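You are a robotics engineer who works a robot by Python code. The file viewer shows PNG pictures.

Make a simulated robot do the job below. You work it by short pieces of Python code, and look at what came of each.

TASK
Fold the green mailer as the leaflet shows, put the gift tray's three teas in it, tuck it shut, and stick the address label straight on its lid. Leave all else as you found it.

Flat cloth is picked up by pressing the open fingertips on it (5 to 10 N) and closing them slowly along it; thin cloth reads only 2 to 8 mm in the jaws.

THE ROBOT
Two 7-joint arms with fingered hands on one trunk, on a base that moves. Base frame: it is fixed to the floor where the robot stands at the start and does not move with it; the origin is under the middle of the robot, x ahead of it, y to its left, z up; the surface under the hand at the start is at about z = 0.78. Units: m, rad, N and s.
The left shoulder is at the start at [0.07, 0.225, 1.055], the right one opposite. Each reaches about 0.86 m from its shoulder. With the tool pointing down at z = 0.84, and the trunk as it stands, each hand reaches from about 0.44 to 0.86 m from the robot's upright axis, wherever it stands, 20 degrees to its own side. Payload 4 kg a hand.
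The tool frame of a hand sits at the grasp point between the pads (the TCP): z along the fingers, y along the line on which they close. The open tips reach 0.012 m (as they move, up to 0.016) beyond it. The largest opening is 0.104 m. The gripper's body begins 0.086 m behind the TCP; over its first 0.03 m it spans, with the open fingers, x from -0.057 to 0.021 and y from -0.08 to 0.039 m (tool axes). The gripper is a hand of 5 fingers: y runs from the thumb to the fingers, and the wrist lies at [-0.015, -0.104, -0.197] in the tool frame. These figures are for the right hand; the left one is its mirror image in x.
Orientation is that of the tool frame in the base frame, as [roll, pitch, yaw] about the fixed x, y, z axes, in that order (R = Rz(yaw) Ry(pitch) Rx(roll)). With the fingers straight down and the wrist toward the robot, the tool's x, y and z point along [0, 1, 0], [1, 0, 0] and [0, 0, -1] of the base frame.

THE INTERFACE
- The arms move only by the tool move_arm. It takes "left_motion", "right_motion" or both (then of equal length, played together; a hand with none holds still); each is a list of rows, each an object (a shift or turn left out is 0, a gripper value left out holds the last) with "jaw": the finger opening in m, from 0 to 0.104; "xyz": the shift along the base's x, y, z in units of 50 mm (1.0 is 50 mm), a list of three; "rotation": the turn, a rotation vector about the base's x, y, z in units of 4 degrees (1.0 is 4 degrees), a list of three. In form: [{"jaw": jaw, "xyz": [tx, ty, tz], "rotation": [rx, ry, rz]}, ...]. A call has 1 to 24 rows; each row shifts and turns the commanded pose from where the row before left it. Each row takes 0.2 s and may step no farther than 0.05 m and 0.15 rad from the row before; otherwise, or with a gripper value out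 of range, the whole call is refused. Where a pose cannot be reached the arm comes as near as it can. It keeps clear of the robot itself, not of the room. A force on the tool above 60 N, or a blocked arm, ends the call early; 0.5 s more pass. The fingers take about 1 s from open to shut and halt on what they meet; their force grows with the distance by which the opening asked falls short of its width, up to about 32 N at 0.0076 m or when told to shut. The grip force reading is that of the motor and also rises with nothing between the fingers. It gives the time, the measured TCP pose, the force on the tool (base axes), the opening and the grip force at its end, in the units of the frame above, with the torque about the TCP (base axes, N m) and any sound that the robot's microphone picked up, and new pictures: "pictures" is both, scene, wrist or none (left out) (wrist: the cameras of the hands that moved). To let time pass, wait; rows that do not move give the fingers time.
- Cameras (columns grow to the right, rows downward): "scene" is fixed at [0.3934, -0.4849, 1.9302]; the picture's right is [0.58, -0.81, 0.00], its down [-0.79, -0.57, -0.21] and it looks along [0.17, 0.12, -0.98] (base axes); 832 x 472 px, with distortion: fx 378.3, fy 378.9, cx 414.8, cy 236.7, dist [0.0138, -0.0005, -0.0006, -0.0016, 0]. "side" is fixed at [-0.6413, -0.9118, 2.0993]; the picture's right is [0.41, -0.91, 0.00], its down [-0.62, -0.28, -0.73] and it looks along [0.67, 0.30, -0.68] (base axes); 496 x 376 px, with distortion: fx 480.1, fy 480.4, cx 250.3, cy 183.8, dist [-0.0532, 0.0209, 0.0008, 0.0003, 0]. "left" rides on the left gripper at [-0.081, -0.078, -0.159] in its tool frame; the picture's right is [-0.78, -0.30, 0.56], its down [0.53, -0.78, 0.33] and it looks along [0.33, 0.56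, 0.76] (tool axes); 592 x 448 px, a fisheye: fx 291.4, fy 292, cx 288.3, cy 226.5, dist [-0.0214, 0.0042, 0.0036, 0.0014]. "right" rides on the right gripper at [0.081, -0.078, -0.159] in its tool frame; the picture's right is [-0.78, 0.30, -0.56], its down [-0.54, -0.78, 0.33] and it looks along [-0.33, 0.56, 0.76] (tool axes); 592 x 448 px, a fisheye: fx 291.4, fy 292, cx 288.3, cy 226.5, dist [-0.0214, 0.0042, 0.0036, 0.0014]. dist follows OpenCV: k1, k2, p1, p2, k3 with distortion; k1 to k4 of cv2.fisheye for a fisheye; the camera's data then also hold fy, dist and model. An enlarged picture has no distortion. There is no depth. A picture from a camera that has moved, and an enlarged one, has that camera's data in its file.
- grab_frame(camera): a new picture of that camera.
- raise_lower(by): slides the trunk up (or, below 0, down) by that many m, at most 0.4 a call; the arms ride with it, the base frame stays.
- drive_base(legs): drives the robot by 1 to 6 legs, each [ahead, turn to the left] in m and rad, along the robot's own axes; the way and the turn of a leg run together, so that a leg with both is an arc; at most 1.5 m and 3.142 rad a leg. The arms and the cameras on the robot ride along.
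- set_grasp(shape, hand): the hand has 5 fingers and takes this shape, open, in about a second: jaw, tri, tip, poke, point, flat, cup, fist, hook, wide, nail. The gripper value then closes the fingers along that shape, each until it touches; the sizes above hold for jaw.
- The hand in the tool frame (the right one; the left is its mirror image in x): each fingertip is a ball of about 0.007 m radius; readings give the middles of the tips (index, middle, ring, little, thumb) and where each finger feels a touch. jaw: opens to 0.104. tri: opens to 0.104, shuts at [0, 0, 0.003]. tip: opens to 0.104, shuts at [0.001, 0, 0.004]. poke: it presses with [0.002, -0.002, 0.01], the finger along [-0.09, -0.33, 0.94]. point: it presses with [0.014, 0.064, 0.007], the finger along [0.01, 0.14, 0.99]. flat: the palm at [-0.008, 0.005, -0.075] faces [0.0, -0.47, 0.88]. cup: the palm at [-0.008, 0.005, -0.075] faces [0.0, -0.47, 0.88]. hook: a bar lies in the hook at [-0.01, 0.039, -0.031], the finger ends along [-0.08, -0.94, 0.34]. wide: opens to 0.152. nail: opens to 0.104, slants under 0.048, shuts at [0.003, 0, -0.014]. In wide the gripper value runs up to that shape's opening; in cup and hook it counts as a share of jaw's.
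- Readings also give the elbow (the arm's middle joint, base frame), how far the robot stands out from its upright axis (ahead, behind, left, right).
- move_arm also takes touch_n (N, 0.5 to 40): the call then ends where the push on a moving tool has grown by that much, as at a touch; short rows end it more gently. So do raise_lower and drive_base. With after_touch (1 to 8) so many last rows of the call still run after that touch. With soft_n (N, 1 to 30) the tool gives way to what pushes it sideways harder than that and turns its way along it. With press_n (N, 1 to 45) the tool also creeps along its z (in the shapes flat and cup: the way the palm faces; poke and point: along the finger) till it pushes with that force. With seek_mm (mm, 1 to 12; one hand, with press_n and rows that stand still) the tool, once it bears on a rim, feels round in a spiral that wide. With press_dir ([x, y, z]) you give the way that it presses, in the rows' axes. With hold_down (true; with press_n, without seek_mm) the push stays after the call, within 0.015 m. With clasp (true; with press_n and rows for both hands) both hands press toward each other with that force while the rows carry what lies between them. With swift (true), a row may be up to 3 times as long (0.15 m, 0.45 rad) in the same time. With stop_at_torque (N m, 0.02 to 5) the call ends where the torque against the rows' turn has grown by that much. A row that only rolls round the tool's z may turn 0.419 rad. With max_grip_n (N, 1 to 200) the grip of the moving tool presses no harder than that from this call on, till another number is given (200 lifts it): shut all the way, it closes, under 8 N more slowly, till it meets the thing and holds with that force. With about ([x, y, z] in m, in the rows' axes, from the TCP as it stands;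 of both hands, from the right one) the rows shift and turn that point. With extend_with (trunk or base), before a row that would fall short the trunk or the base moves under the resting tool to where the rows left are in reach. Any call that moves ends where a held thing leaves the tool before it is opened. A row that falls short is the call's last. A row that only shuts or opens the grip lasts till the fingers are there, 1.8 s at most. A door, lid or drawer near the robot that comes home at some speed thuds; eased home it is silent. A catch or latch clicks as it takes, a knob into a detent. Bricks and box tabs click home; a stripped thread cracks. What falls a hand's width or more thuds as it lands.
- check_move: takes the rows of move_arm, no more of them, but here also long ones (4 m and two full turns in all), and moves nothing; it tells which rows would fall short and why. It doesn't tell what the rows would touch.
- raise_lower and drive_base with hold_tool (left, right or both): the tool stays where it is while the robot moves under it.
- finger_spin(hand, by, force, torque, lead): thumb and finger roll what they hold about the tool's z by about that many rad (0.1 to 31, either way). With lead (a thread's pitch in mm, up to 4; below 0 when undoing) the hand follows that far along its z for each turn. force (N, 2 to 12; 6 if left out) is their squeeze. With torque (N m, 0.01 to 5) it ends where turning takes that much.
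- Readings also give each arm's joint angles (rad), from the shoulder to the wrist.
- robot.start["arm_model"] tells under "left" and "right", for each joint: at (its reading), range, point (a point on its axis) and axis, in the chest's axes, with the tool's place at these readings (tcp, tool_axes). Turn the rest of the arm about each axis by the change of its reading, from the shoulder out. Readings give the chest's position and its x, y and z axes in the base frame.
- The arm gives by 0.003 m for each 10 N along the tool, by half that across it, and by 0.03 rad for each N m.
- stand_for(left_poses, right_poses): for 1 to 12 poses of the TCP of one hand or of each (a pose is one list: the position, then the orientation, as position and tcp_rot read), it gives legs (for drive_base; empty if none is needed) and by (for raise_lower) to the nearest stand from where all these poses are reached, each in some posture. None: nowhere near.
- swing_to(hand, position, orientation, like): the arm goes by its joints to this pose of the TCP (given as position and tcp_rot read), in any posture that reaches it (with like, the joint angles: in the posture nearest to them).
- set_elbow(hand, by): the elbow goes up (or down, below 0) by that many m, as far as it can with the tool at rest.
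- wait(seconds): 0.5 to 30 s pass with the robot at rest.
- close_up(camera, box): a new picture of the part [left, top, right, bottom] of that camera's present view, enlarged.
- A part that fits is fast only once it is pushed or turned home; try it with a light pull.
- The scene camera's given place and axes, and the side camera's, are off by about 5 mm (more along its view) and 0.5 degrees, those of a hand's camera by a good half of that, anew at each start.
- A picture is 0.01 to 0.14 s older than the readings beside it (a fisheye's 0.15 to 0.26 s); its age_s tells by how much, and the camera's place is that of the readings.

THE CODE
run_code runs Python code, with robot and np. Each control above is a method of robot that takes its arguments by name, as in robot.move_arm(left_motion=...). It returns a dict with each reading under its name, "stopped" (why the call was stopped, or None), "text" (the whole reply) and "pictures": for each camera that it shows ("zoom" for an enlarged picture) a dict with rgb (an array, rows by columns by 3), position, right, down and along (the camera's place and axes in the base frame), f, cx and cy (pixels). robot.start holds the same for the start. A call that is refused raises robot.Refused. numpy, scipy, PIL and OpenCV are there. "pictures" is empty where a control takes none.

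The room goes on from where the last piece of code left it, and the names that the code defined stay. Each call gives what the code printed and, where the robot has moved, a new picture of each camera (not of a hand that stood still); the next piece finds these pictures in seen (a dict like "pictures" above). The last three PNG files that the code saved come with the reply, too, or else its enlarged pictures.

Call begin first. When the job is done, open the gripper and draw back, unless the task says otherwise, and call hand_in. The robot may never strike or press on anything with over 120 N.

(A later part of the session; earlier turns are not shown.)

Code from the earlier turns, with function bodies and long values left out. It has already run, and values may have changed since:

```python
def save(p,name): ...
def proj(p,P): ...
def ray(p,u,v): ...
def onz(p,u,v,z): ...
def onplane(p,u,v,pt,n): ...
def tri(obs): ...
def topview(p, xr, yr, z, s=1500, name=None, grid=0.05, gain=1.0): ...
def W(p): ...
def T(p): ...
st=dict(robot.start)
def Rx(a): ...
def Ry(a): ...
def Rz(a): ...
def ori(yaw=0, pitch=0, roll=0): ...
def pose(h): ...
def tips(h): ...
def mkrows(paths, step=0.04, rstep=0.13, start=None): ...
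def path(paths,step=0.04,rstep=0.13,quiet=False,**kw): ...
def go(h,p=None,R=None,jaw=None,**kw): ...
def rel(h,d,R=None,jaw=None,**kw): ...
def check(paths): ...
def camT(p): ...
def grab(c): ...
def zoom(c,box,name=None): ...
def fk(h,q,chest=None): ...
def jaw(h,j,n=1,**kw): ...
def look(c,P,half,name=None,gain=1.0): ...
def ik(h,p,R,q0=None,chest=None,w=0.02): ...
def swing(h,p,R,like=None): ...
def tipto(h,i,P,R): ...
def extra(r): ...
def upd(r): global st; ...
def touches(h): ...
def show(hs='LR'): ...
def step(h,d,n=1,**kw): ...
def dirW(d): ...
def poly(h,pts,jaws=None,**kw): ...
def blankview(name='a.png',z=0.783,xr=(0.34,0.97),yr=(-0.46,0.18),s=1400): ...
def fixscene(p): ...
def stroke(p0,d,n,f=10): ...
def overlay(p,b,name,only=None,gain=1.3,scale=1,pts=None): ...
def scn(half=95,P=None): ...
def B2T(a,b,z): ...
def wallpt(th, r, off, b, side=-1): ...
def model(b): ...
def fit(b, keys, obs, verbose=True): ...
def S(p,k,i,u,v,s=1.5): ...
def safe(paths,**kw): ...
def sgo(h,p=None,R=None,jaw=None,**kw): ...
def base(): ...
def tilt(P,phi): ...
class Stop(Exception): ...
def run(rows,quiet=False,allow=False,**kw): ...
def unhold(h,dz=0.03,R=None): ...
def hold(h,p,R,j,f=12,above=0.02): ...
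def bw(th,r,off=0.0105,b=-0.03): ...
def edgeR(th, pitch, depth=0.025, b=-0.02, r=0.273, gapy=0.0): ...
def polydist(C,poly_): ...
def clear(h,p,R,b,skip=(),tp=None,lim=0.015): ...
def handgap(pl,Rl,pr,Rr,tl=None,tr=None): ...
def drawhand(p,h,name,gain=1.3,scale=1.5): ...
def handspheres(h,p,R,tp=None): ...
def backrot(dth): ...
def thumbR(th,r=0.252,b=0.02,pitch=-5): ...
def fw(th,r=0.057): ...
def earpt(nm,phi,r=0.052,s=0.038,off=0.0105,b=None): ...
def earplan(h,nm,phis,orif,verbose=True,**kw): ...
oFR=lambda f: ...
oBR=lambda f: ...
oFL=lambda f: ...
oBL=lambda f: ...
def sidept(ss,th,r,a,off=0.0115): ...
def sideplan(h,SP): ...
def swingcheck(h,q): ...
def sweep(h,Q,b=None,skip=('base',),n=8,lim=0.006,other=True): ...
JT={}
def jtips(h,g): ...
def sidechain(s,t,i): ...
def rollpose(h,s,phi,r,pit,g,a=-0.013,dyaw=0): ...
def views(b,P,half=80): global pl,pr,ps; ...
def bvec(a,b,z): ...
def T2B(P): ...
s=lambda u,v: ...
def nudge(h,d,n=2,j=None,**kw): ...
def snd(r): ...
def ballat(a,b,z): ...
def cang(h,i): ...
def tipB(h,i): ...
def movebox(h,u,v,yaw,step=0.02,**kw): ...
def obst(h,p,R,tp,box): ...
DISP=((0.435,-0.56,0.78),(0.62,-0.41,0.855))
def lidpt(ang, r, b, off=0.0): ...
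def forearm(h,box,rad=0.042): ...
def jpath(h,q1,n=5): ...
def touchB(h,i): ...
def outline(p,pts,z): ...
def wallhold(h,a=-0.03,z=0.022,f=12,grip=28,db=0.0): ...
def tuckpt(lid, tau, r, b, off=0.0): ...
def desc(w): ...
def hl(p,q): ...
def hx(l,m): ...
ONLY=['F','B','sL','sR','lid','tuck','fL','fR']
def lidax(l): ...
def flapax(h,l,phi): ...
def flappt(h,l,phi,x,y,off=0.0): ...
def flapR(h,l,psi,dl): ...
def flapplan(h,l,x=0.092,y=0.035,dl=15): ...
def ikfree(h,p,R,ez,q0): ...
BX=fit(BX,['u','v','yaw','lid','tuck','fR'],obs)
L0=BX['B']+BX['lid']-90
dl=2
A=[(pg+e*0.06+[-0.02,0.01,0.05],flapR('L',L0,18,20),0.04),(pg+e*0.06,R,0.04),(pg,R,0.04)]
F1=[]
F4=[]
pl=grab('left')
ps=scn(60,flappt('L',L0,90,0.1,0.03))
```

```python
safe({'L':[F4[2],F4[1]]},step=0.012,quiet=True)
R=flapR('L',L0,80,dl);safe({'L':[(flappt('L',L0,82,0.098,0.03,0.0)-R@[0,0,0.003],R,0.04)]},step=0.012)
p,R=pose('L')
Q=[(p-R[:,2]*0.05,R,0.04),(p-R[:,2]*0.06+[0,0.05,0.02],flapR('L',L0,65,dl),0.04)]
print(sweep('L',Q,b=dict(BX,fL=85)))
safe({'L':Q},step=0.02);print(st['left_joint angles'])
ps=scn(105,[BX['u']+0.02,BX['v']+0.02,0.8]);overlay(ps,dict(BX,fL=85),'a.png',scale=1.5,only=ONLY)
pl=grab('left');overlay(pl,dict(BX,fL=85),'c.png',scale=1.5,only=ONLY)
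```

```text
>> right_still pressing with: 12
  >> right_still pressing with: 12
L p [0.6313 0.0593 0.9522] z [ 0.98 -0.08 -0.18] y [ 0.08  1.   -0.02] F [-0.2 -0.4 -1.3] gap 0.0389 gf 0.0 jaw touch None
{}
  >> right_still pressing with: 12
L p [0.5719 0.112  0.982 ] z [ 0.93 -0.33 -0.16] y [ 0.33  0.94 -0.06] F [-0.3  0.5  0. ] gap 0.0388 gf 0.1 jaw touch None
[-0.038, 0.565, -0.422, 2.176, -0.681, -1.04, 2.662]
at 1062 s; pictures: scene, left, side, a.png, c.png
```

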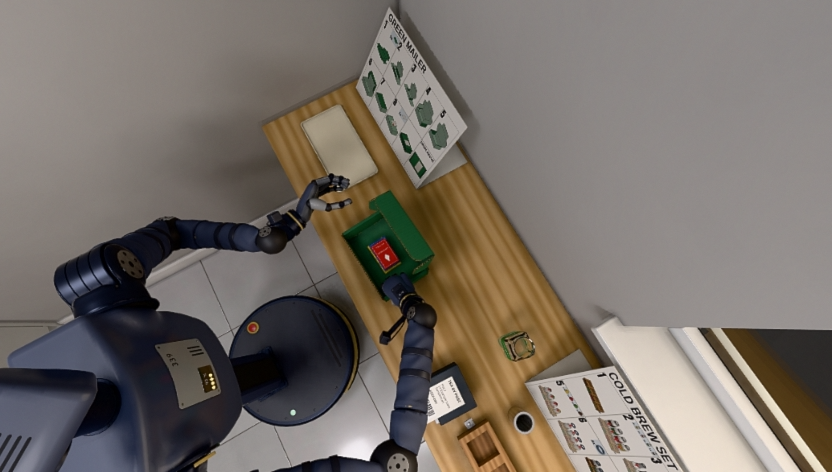

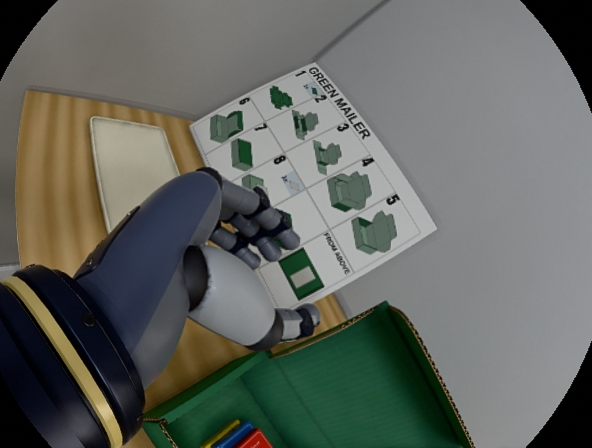

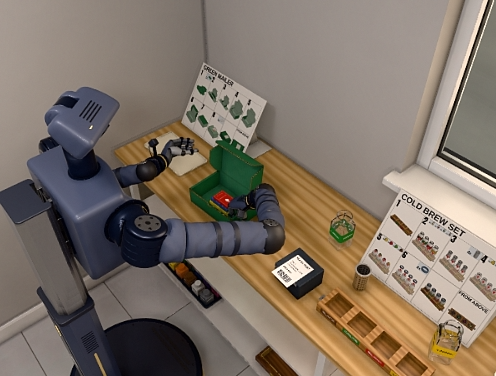

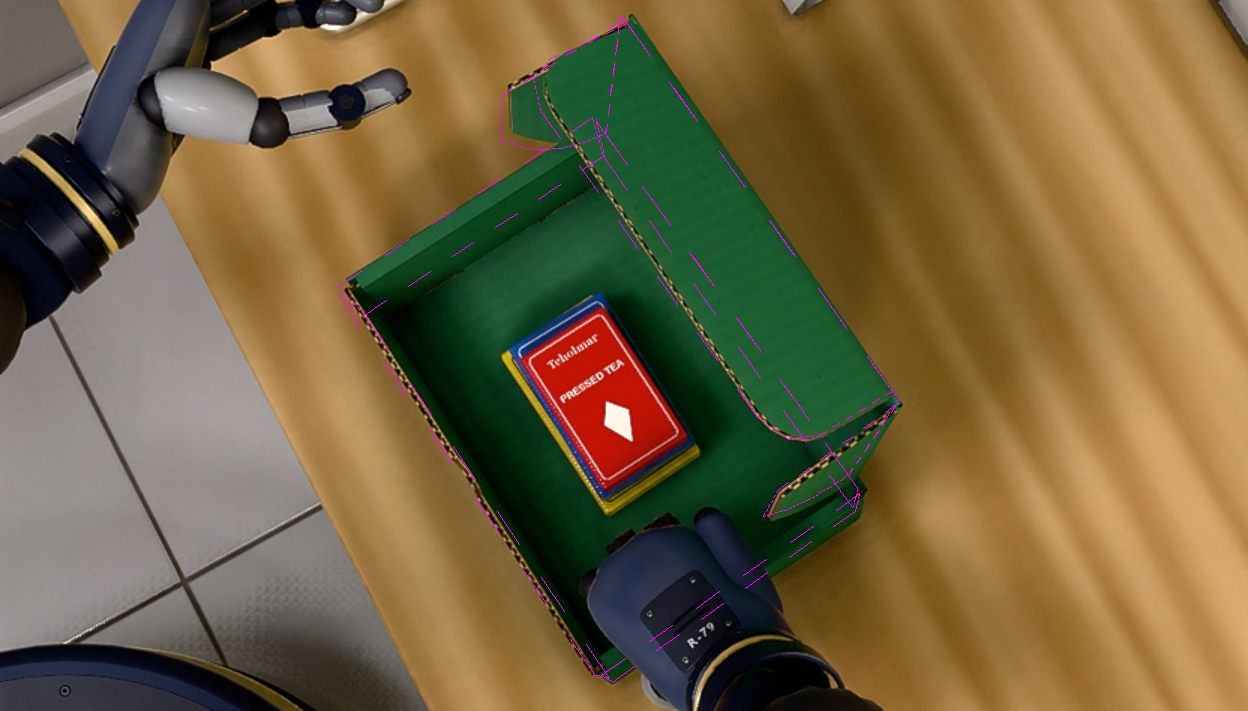

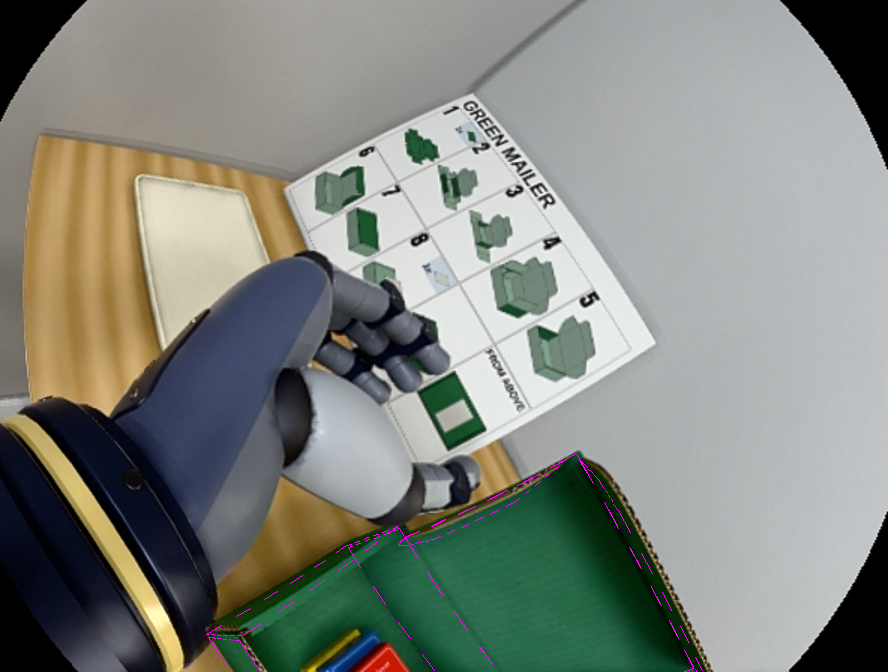

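```python
show('R');pw=pose('R')[0].copy()
obs=[S(ps,'F',1,346,289),S(ps,'F',2,597,672),S(ps,'sL',2,346,278),S(ps,'sR',0,861,514),S(ps,'sR',3,613,680),S(ps,'lid',2,902,404),S(ps,'lid',1,630,16),S(ps,'fR',5,779,493),S(ps,'fR',4,770,519),S(ps,'fL',5,508,88),S(ps,'fL',4,511,134),S(ps,'tuck',(4,3),580,152),S(ps,'tuck',(4,3),740,388)]
BX=fit(dict(BX,fL=85),['u','v','yaw','lid','tuck','fR','fL'],obs)
print('wall centre in box frame',T2B(pw))
jaw('R',0.03);unhold('R',0.10)
p,R=pose('R');safe({'R':[(p+bvec(-0.005,-0.06,0.02),R,0.03)]})
r=upd(robot.set_grasp(shape='poke',hand='right'));show('R');print(st['right_fingertips'])
ps=scn(105,[BX['u']+0.02,BX['v']+0.0,0.8]);overlay(ps,BX,'a.png',scale=1.5,only=ONLY)
```

```text
R p [ 0.5532 -0.1684  0.8079] z [ 0.01  0.01 -1.  ] y [-0.17  0.99  0.  ] F [-1.1 -0.5 11.9] gap 0.0053 gf 28.2 jaw touch [[0.0073, 0.0055, 0.0045], [-0.0104, 0.0018, 0.0025], [-0.026, 0.0019, -0.0014], None, [0.0007, -0.0049, 0.0015]]
{'u': 0.5862, 'v': -0.0563, 'yaw': 4.6, 'lid': -7.2, 'tuck': 72.0, 'fR': 89.6, 'fL': 82.8} res [ 0.7  0.5  0.2 -0.2  0.   0.1  0.3 -1.  -0.2 -0.3  0.7  0.1  0.4 -0.1
  0.1  0.1 -0.5  0.   0.7  0.3  0.3  0.6 -0.8  0.  -0.9  0.7  0.1 -0.3
 -0.8 -0.2 -0.9  0.8  0.3 -0.1  0.1]
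wall centre in box frame [-0.04180879 -0.10905455  0.0249    ]
R p [ 0.5538 -0.1689  0.8005] z [ 0.  0. -1.] y [-0.17  0.99  0.  ] F [-0.2  0.8  0.5] gap 0.0308 gf 0.0 jaw touch None
R p [ 0.5509 -0.2284  0.9195] z [ 0.01  0.   -1.  ] y [-0.17  0.99  0.  ] F [ 0.3 -0.5  0.3] gap 0.0308 gf 0.0 jaw touch None
R p [ 0.5508 -0.2284  0.9194] z [ 0.  0. -1.] y [-0.17  0.99  0.  ] F [0.6 0.2 0.5] gap 0.0 gf 0.0 poke touch None
[[0.0017, 0.0061, 0.005], [-0.0102, -0.0037, -0.0437], [-0.0254, -0.0067, -0.0511], [-0.0383, -0.0091, -0.0548], [0.0112, -0.0003, -0.0391]]
at 1068 s; pictures: scene, right, side, a.png
```

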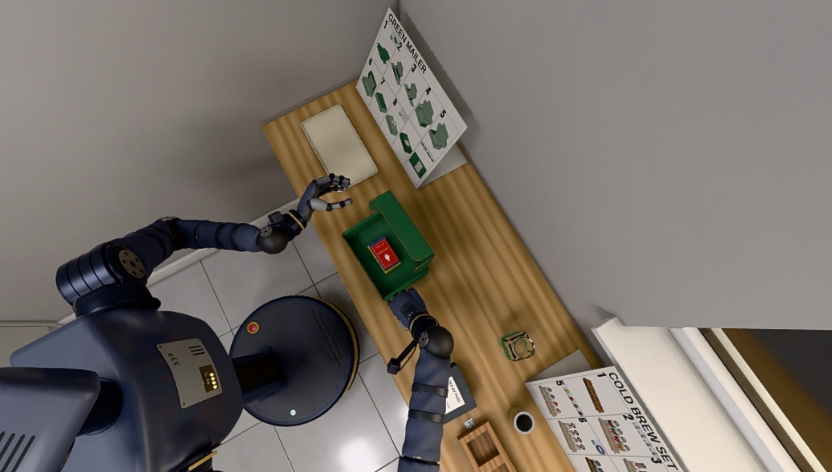

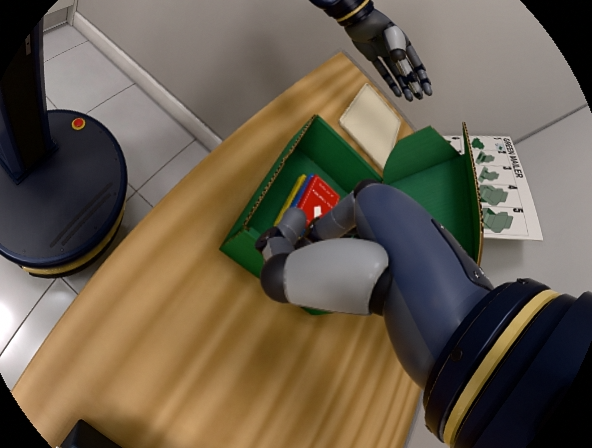

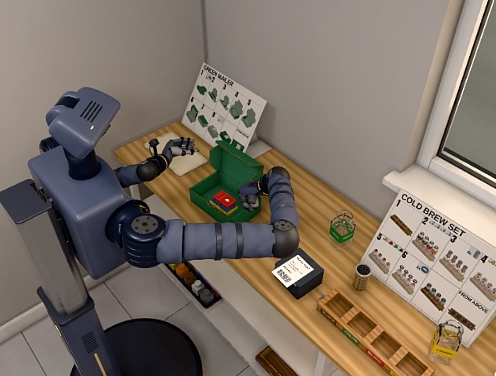

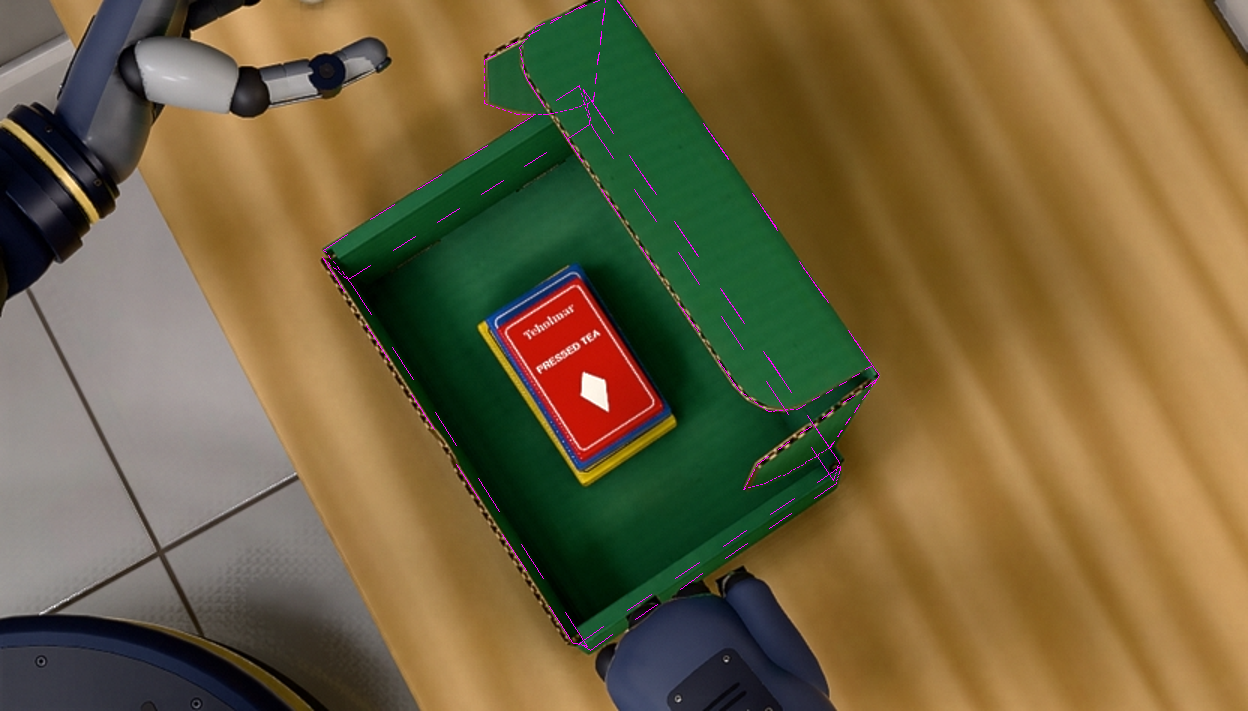

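```python
BX['v']+=0.0025   # pinch reading and both wrist cameras put the box 2-3 mm further left
tipR=np.array([0.0017,0.0061,0.005])
Rh=ori(85+BX['yaw'],38);ph=B2T(-0.005,-0.115,0.783+0.0705+0.007)-Rh@tipR
for al in (98,70,50,33,20,10,0):
    print(al,clear('R',ph,Rh,dict(BX,lid=90-al,B=90),lim=0.01,skip=('sR','tR','iR','eFR','eBR')))
print(obst('R',ph,Rh,None,DISP))
check({'R':[(ph+[0,0,0.03],Rh),(ph,Rh)]});
def cl_pts(al,tau,d1=0.022,r=0.034):
    a=np.radians(al);t=np.radians(al-tau)
    C=np.array([0.0755-0.1444*np.cos(a),0.0675+0.1444*np.sin(a)])
    Pf=C-d1*np.array([-np.cos(a),np.sin(a)])+0.0085*np.array([np.sin(a),np.cos(a)])
    Pt=C+r*np.array([-np.cos(t),np.sin(t)])+0.0085*np.array([np.sin(t),np.cos(t)])
    tip=C+0.061*np.array([-np.cos(t),np.sin(t)])
    return Pf,Pt,tip
def cl_pose(h,al,pit,g,b,d1=0.022,lift=0.0):
    Pf,_,_=cl_pts(al,90,d1);R=ori(BX['yaw'],pit);tp=jtips(h,g);a=np.radians(al)
    f=(tp[0]+tp[1])/2;f[0]=0
    return (B2T(Pf[0]+lift*np.sin(a),b,0.783+Pf[1]+lift*np.cos(a))-R@f,R,g)
print(sorted(JT))
bL=-0.025
C1=[cl_pose('L',al,pit,0.104,bL) for al,pit in[(98,0),(85,0),(70,0),(55,3),(42,6),(34,8)]]
for w,al in zip(C1,(98,85,70,55,42,34)):
    print(al,np.round(w[0],3),clear('L',w[0],w[1],dict(BX,lid=90-al,B=90),tp=jtips('L',0.104),lim=0.012),handgap(w[0],w[1],ph,Rh))
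```

```text
98 []
70 [('fR', 'f1', 1)]
50 [('lid', 'f1', 9), ('fR', 'f1', 2)]
33 [('lid', 'f1', 8), ('fR', 'tip0', 3)]
20 [('lid', 'f0', 8), ('fR', 'tip0', 3)]
10 [('lid', 'tip0', 4), ('fR', 'tip0', 3)]
0 [('lid', 'tip0', 7), ('fR', 'tip0', 7)]
('wrist', 65)
CHECK every row is in reach
right fingertips at the last pose, as now bent (base frame): [[0.465, -0.404, 0.861], [0.459, -0.442, 0.893], [0.47, -0.456, 0.898], [0.481, -0.466, 0.9], [0.443, -0.428, 0.892]]
[0.005, 0.02, 0.04, 0.06, 0.08, 0.104]
98 [ 0.632 -0.075  0.975] [('lid', 'tip3', -1), ('tuck', 'tip3', -1)] ('tip4', 'f1', 94)
85 [ 0.605 -0.077  0.977] [('lid', 'tip0', 0), ('tuck', 'tip3', 4)] ('tip0', 'f1', 95)
70 [ 0.573 -0.08   0.973] [('lid', 'tip0', 0), ('tuck', 'f0', 9)] ('tip0', 'f1', 86)
55 [ 0.544 -0.082  0.957] [('lid', 'tip0', 0), ('tuck', 'tip0', 12)] ('tip0', 'f1', 81)
42 [ 0.522 -0.084  0.937] [('lid', 'tip0', 0)] ('tip0', 'f1', 82)
34 [ 0.51  -0.085  0.922] [('lid', 'tip0', 0)] ('f0', 'f1', 83)
at 1068 s; pictures: scene, side
```

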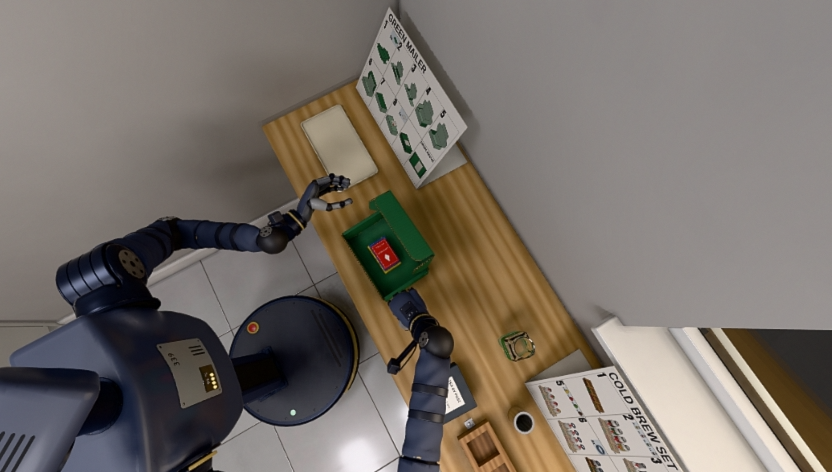

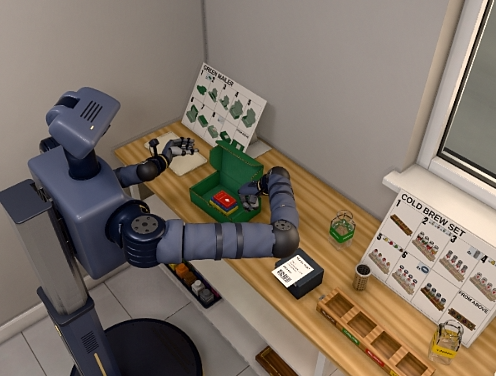

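```python
Rh=ori(90+BX['yaw'],46);ph=B2T(-0.005,-0.115,0.783+0.0705+0.007)-Rh@tipR
for al in (70,50,33,10):
    print(al,clear('R',ph,Rh,dict(BX,lid=90-al,B=90),lim=0.012,skip=('sR','tR','iR','eFR','eBR')))
print(obst('R',ph,Rh,None,DISP),sweep('R',[(ph+[0,0,0.02],Rh)]))
safe({'R':[(ph+[0,0,0.02],Rh)]},step=0.02);print(forearm('R',DISP),st['right_joint angles'],st['right_fingertips'][0])
pr=grab('right');overlay(pr,BX,'a.png',scale=1.5,only=ONLY+['tR'])
ps=scn(45,B2T(0,-0.115,0.85));overlay(ps,BX,'b.png',scale=1.5,only=ONLY+['tR'],pts=[pose('R')[0]+pose('R')[1]@np.array(st['right_fingertips'][0])])
```

```text
70 [('fR', 'f1', 7)]
50 [('fR', 'tip0', 3)]
33 [('fR', 'tip0', 3)]
10 [('lid', 'tip0', 4), ('fR', 'tip0', 3)]
('wrist', 34) {}
R p [ 0.5939 -0.1768  0.8794] z [-0.05  0.72 -0.69] y [-0.05  0.69  0.72] F [0.  0.9 0.4] gap 0.0 gf 0.1 poke touch None
(array([ 0.625, -0.389,  0.941]), array([ 0.345, -0.494,  1.031]), 46) [0.867, 0.461, -1.082, 0.932, 2.532, -1.218, -1.81] [0.0022, 0.0005, 0.0026]
at 1070 s; pictures: scene, right, side, a.png, b.png
```

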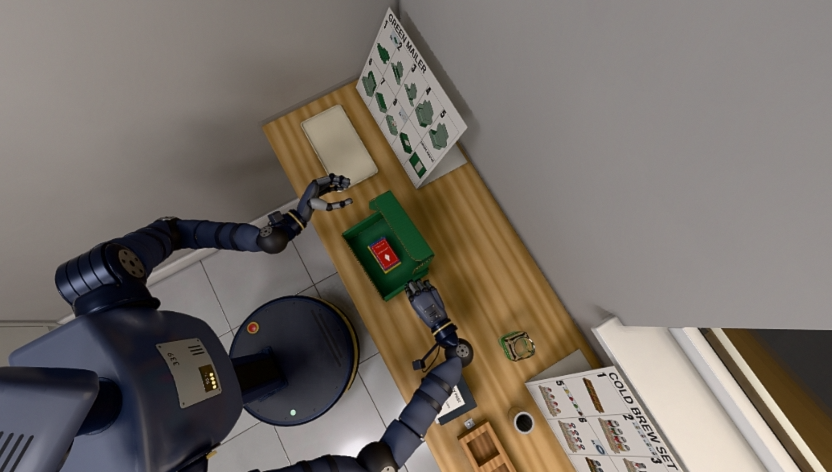

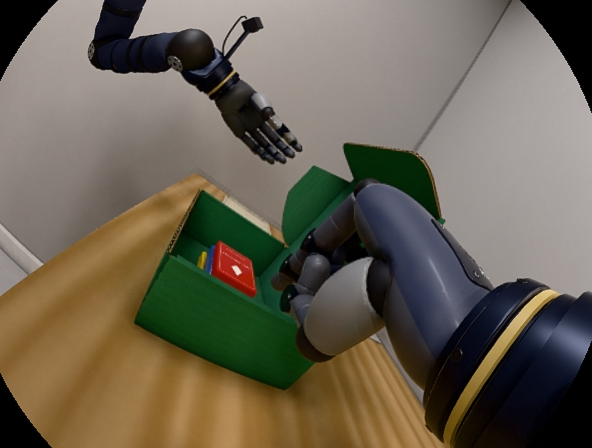

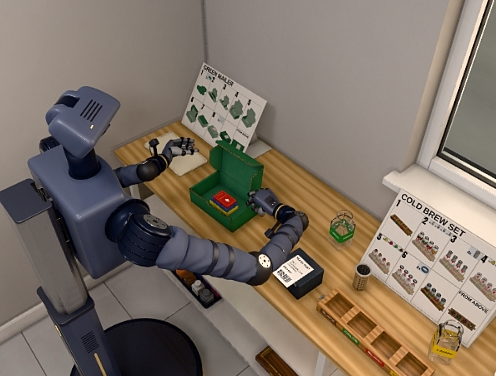

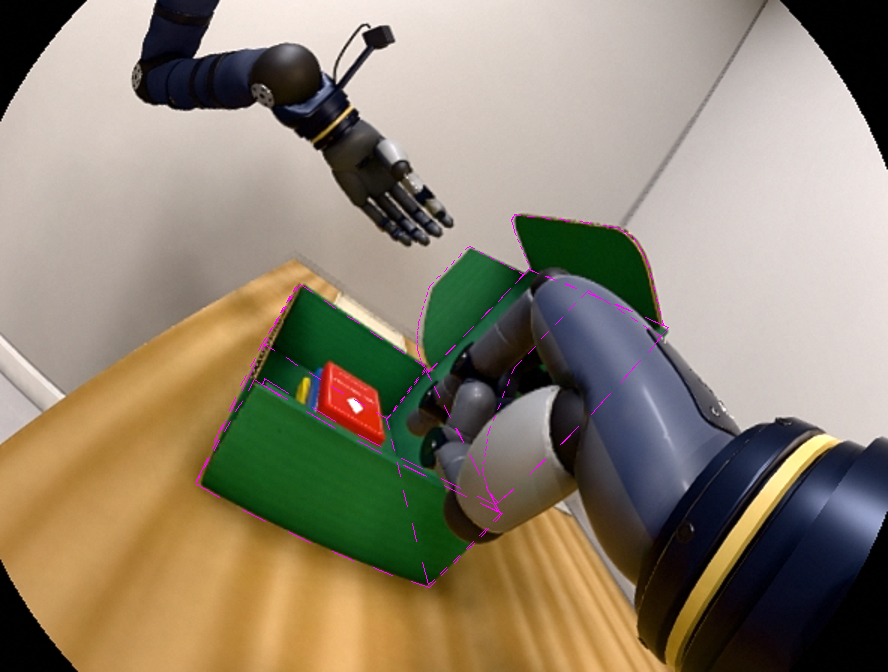

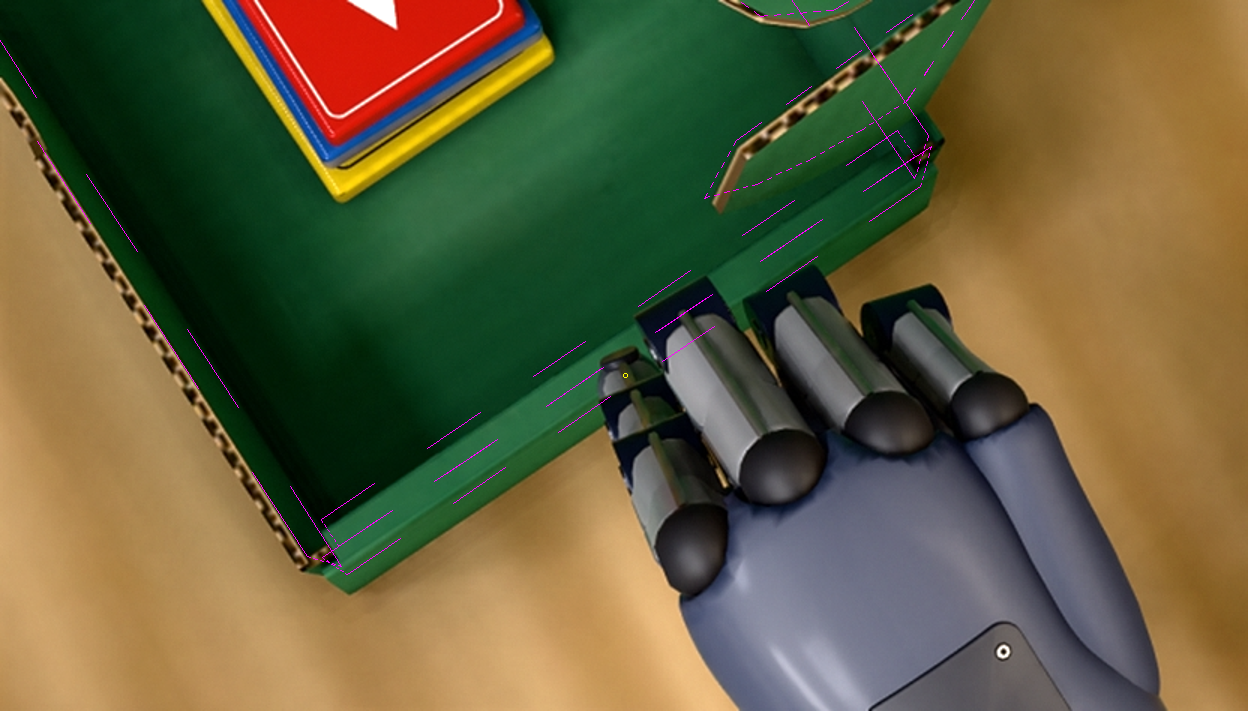

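```python
tipR=np.array(st['right_fingertips'][0])
ph=B2T(-0.005,-0.1148,0.783+0.0705+0.007)-Rh@tipR
safe({'R':[(ph+[0,0,0.012],Rh)]},step=0.01,quiet=True);print(tipB('R',0))
rel('R',[0,0,-0.022],step=0.004,touch_n=2,quiet=True);show('R');print(tipB('R',0))
run({'R':[{}]*4},press_n=15,hold_down=True,press_dir=[0,0,-1]);print(tipB('R',0),touchB('R',0),forearm('R',DISP))
```

```text
[-0.00446691 -0.11439226  0.08964631]
  >> stopped in row 6 (right hand): the force on the tool changed by as much as was asked; the commanded pose now lies on the row's line, as far along as the tool got
R p [ 0.5931 -0.1704  0.8586] z [-0.06  0.71 -0.7 ] y [-0.05  0.69  0.72] F [-0.3  0.6  0.7] gap 0.0 gf 0.0 poke touch [[0.0015, -0.004, 0.0083], None, None, None, None]
[-0.00461135 -0.11454183  0.07415515]
  >> right_still pressing with: 15
R p [ 0.5943 -0.1715  0.8545] z [-0.06  0.72 -0.69] y [-0.06  0.69  0.72] F [-0.2 -0.9 13.5] gap 0.0 gf 0.1 poke touch [[0.0025, 0.0015, 0.0068], None, None, None, None]
[-0.00282716 -0.11180048  0.07169642] [-0.0038 -0.112   0.0679] (array([ 0.627, -0.384,  0.916]), array([ 0.346, -0.467,  1.016]), 25)
at 1074 s; pictures: scene, right, side
```

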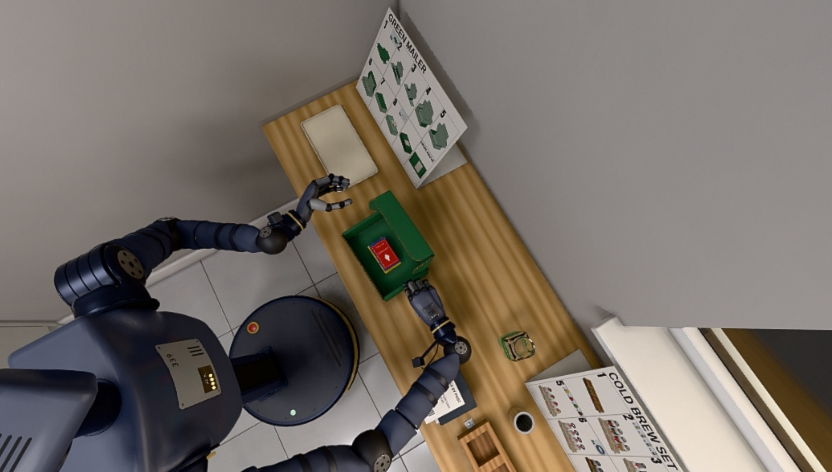

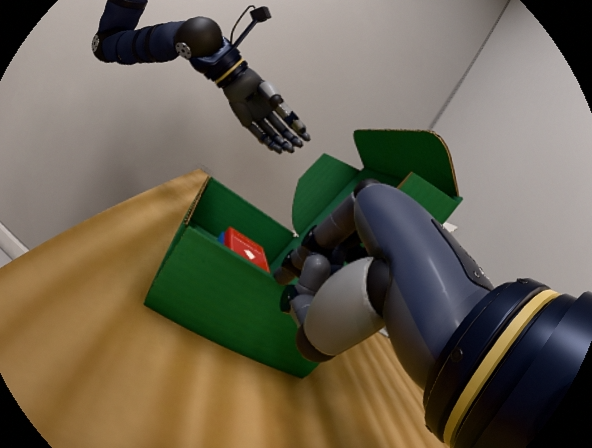

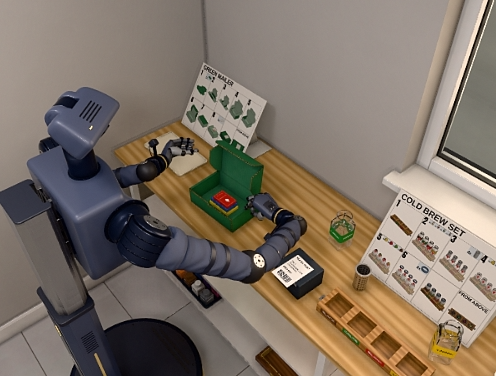

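```python
pr=zoom('right',[130,110,480,400]);overlay(pr,BX,'a.png',scale=1.5,only=ONLY+['tR'])
ps=scn(45,B2T(0,-0.115,0.85));overlay(ps,BX,'b.png',scale=1.5,only=ONLY+['tR'],pts=[pose('R')[0]+pose('R')[1]@np.array(st['right_fingertips'][0])])
```

```text
at 1074 s; pictures: a.png, b.png
```

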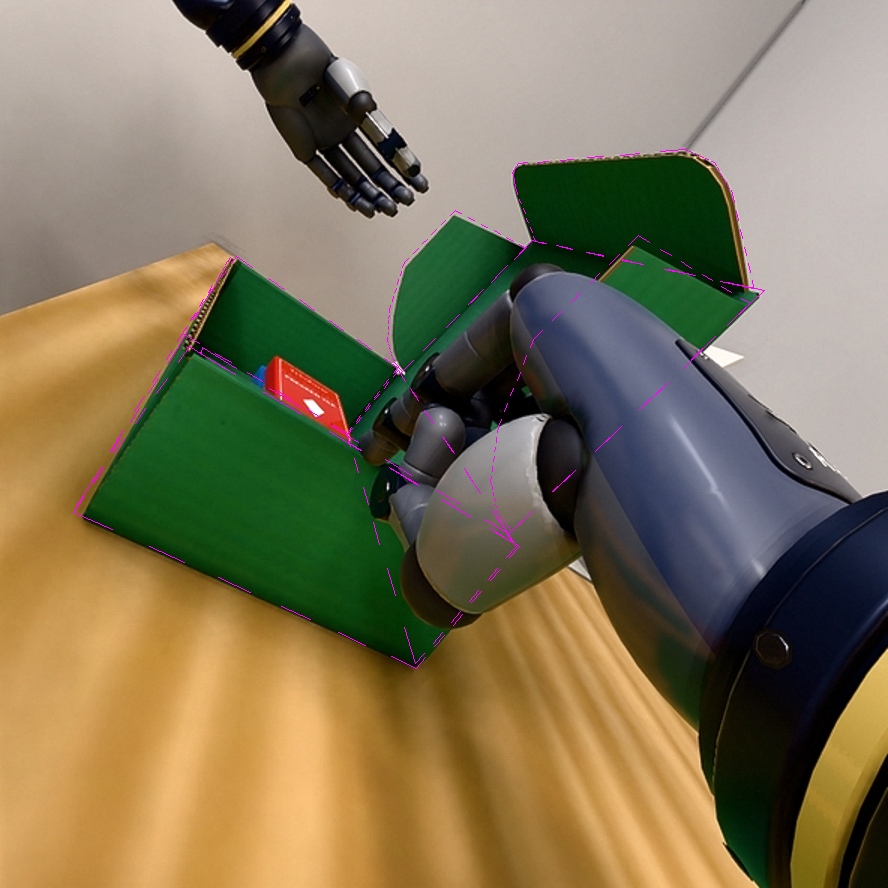

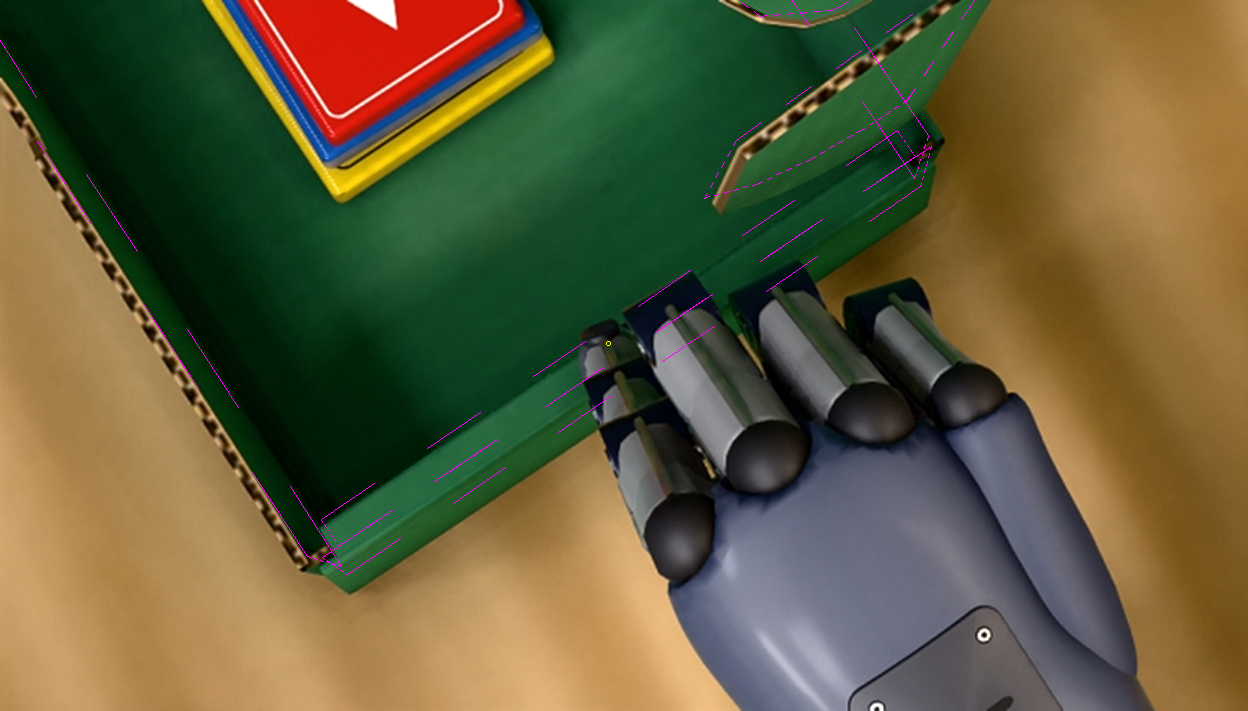

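```python
unhold('R',0.012)
ph=B2T(-0.006,-0.1182,0.783+0.074)-Rh@tipR
safe({'R':[(ph+[0,0,0.006],Rh)]},step=0.01,quiet=True);print(tipB('R',0))
rel('R',[0,0,-0.012],step=0.003,touch_n=2,quiet=True);show('R');print(tipB('R',0))
run({'R':[{}]*4},press_n=22,hold_down=True,press_dir=[0,0,-1]);print(tipB('R',0),touchB('R',0),forearm('R',DISP))
ps=scn(45,B2T(0,-0.115,0.85));overlay(ps,BX,'b.png',scale=1.5,only=ONLY+['tR'],pts=[pose('R')[0]+pose('R')[1]@np.array(st['right_fingertips'][0])])
p2=look('side',[0.56,-0.33,0.87],60,'c.png')
```

```text
[-0.00717788 -0.11924223  0.07935993]
  >> stopped in row 4 (right hand): the force on the tool changed by as much as was asked; the commanded pose now lies on the row's line, as far along as the tool got
R p [ 0.5917 -0.1762  0.8567] z [-0.06  0.72 -0.7 ] y [-0.06  0.69  0.72] F [ 0.4 -1.3  1. ] gap 0.0 gf 0.0 poke touch [[0.0019, 0.0002, 0.0088], None, None, None, None]
[-0.00583304 -0.12000817  0.07133349]
  >> right_still pressing with: 22
R p [ 0.5918 -0.1809  0.8518] z [-0.06  0.73 -0.68] y [-0.06  0.68  0.73] F [-1.7 -7.  17.4] gap 0.0 gf 0.0 poke touch [[-0.0007, 0.0096, 0.0111], None, None, None, None]
[-0.00576528 -0.1184522   0.07120391] [-0.0039 -0.1125  0.0682] (array([ 0.625, -0.394,  0.911]), array([ 0.342, -0.467,  1.015]), 16)
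at 1078 s; pictures: scene, right, side, b.png, c.png
```

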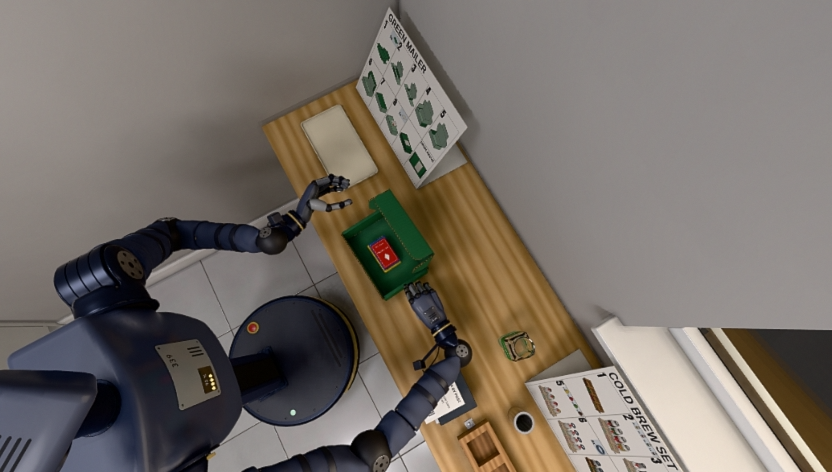

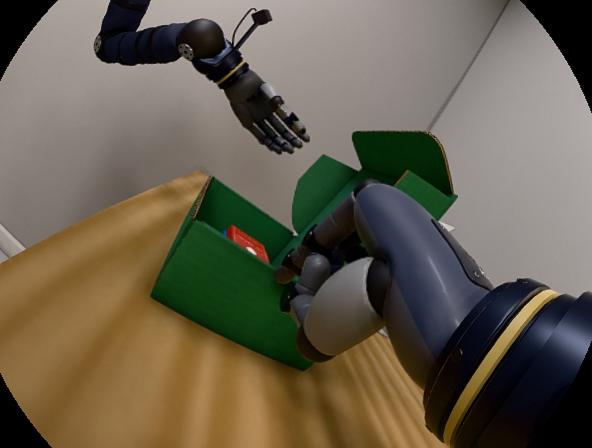

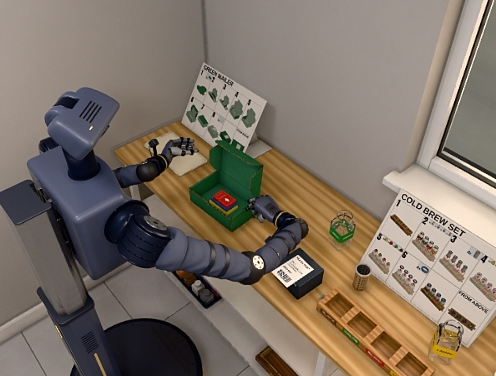

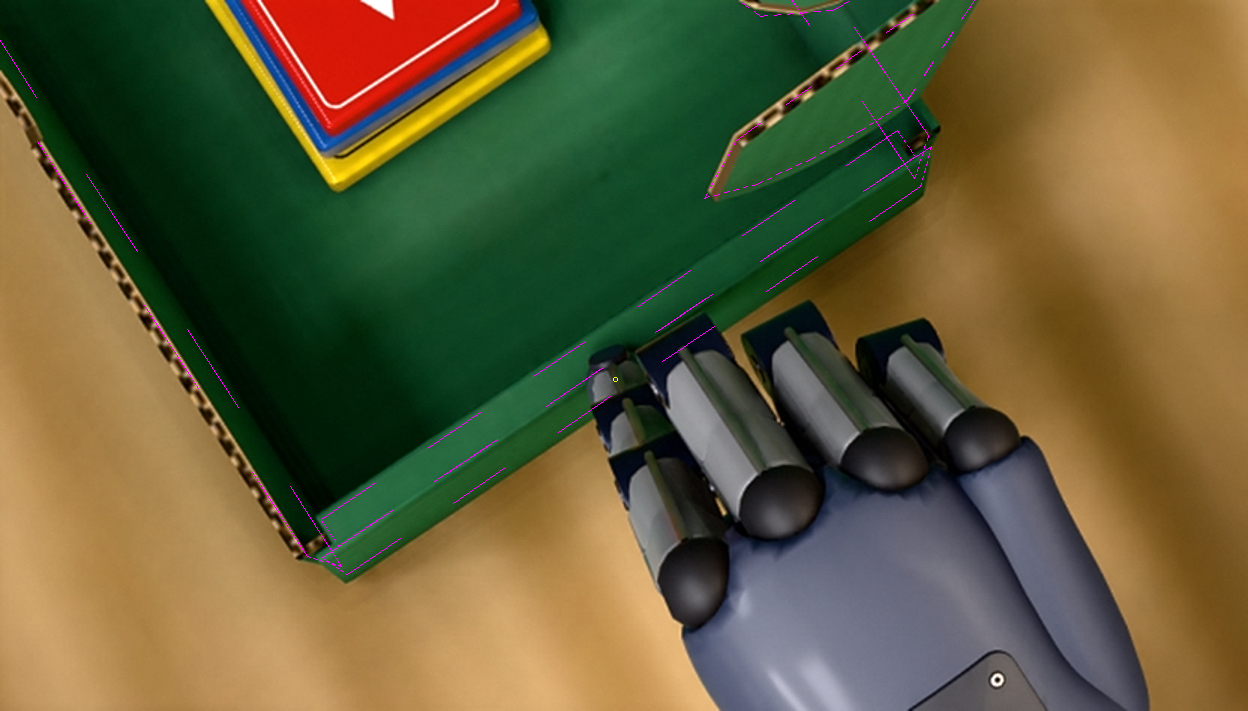

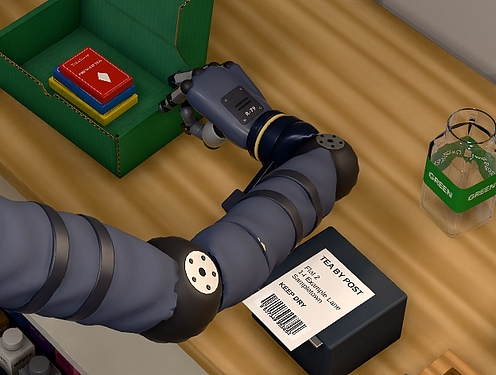

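```python
unhold('R',0.014)
BX['v']+=0.0024;BX['u']-=0.0004
ph=B2T(-0.006,-0.1158,0.783+0.074)-Rh@tipR
safe({'R':[(ph+[0,0,0.006],Rh)]},step=0.01,quiet=True);print(tipB('R',0))
d=-0.1160-tipB('R',0)[1]
if abs(d)>0.0006: nudge('R',bvec(0,d,0),quiet=True);print(tipB('R',0))
run({'R':[{'xyz':[0,0,-0.06]}]*4},touch_n=2,quiet=True);show('R');print(tipB('R',0))
run({'R':[{}]*4},press_n=20,hold_down=True,press_dir=[0,0,-1]);print(tipB('R',0),touchB('R',0),forearm('R',DISP))
ps=scn(45,B2T(0,-0.1174,0.85));overlay(ps,BX,'b.png',scale=1.5,only=ONLY+['tR'],pts=[pose('R')[0]+pose('R')[1]@np.array(st['right_fingertips'][0])])
```

```text
[-0.00538803 -0.11834633  0.07831205]
[-0.00508605 -0.11578017  0.07913429]
  >> stopped in row 4 (right hand): the force on the tool changed by as much as was asked; the commanded pose now lies on the row's line, as far along as the tool got
R p [ 0.592  -0.1677  0.8594] z [-0.06  0.71 -0.7 ] y [-0.05  0.7   0.72] F [-0.  -0.1  0.5] gap 0.0 gf 0.1 poke touch [[0.0033, -0.0041, 0.0084], None, None, None, None]
[-0.00591633 -0.11408646  0.07402941]
  >> right_still pressing with: 20
R p [ 0.5904 -0.1696  0.8531] z [-0.05  0.73 -0.69] y [-0.05  0.68  0.73] F [-0.4 -3.4 17.7] gap 0.0 gf 0.1 poke touch [[0.0009, 0.0033, 0.0075], None, None, None, None]
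[-0.00569832 -0.1104473   0.0712479 ] [-0.0057 -0.1104  0.0674] (array([ 0.621, -0.383,  0.912]), array([ 0.34 , -0.464,  1.011]), 22)
at 1083 s; pictures: scene, right, side, b.png
```

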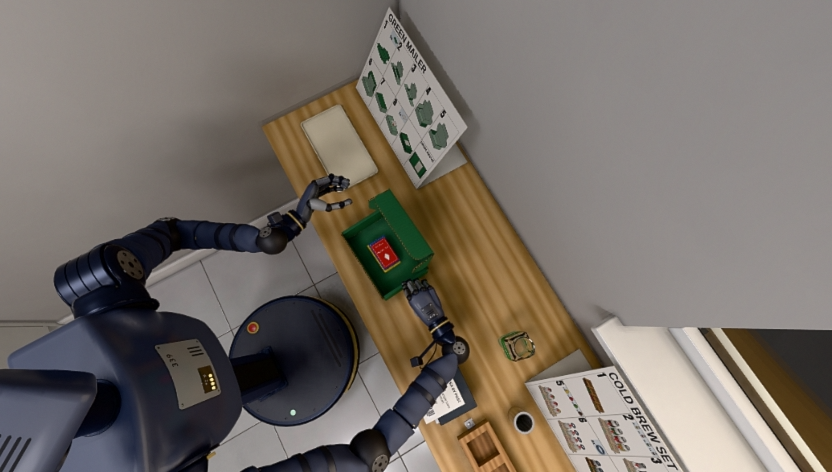

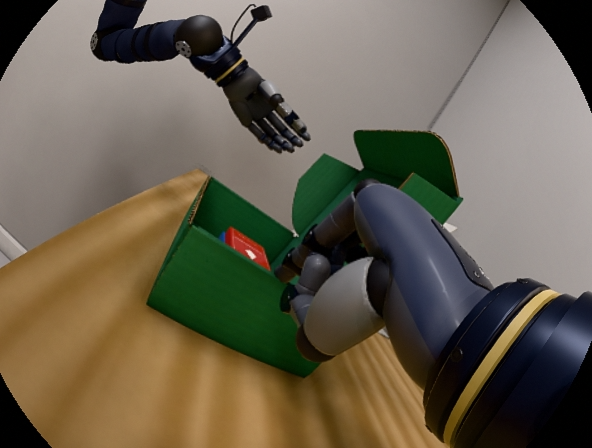

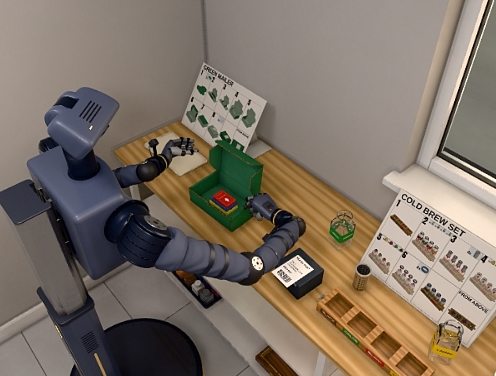

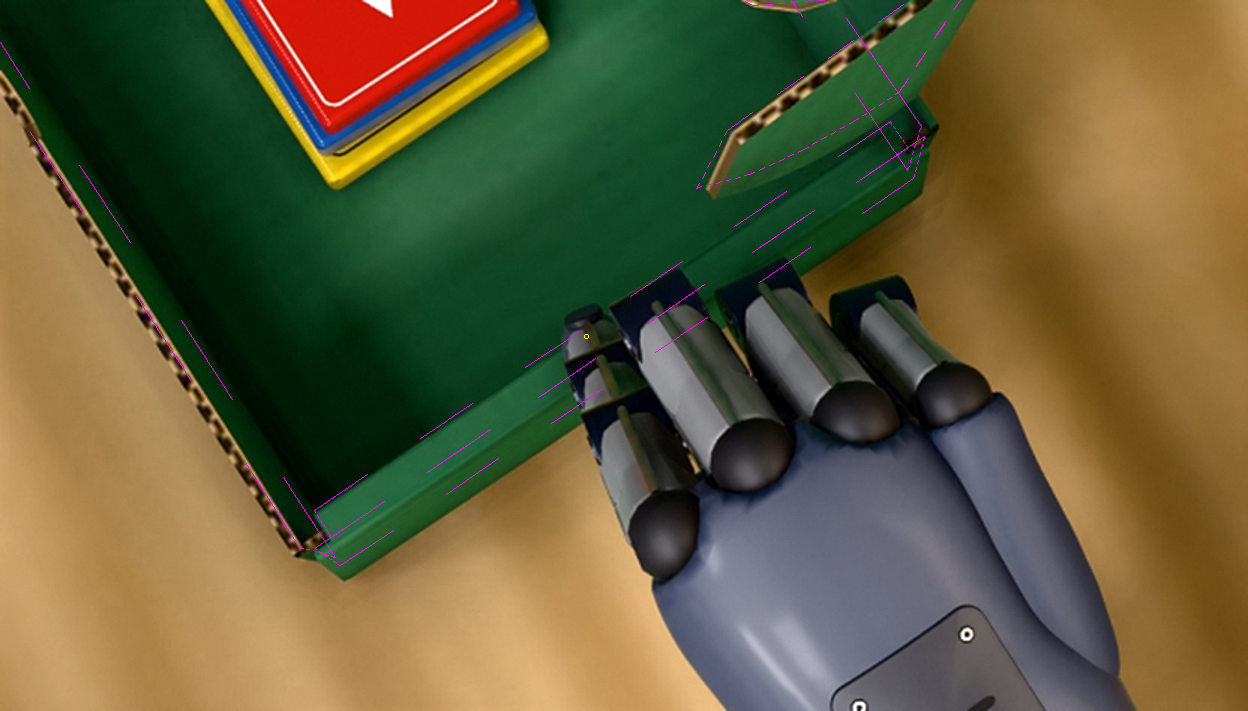

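```python
d=W(bvec(0,-0.0035,0))/0.05
run({'R':[{'xyz':[float(x)/2 for x in d]}]*2+[{}]*3},press_n=20,hold_down=True,press_dir=[0,0,-1]);print(tipB('R',0),touchB('R',0),forearm('R',DISP))
ps=scn(45,B2T(0,-0.1174,0.85));overlay(ps,BX,'b.png',scale=1.5,only=ONLY+['tR'],pts=[pose('R')[0]+pose('R')[1]@np.array(st['right_fingertips'][0])])
```

```text
>> right_still pressing with: 20
R p [ 0.5922 -0.1688  0.8531] z [-0.05  0.73 -0.68] y [-0.06  0.68  0.73] F [ 2.5 -0.1 20.6] gap 0.0 gf 0.2 poke touch [[0.0028, 0.0033, 0.0074], None, None, None, None]
[-0.00540529 -0.1097719   0.07119369] [-0.0057 -0.1099  0.0674] (array([ 0.624, -0.382,  0.912]), array([ 0.342, -0.463,  1.01 ]), 21)
at 1084 s; pictures: scene, side, b.png
```

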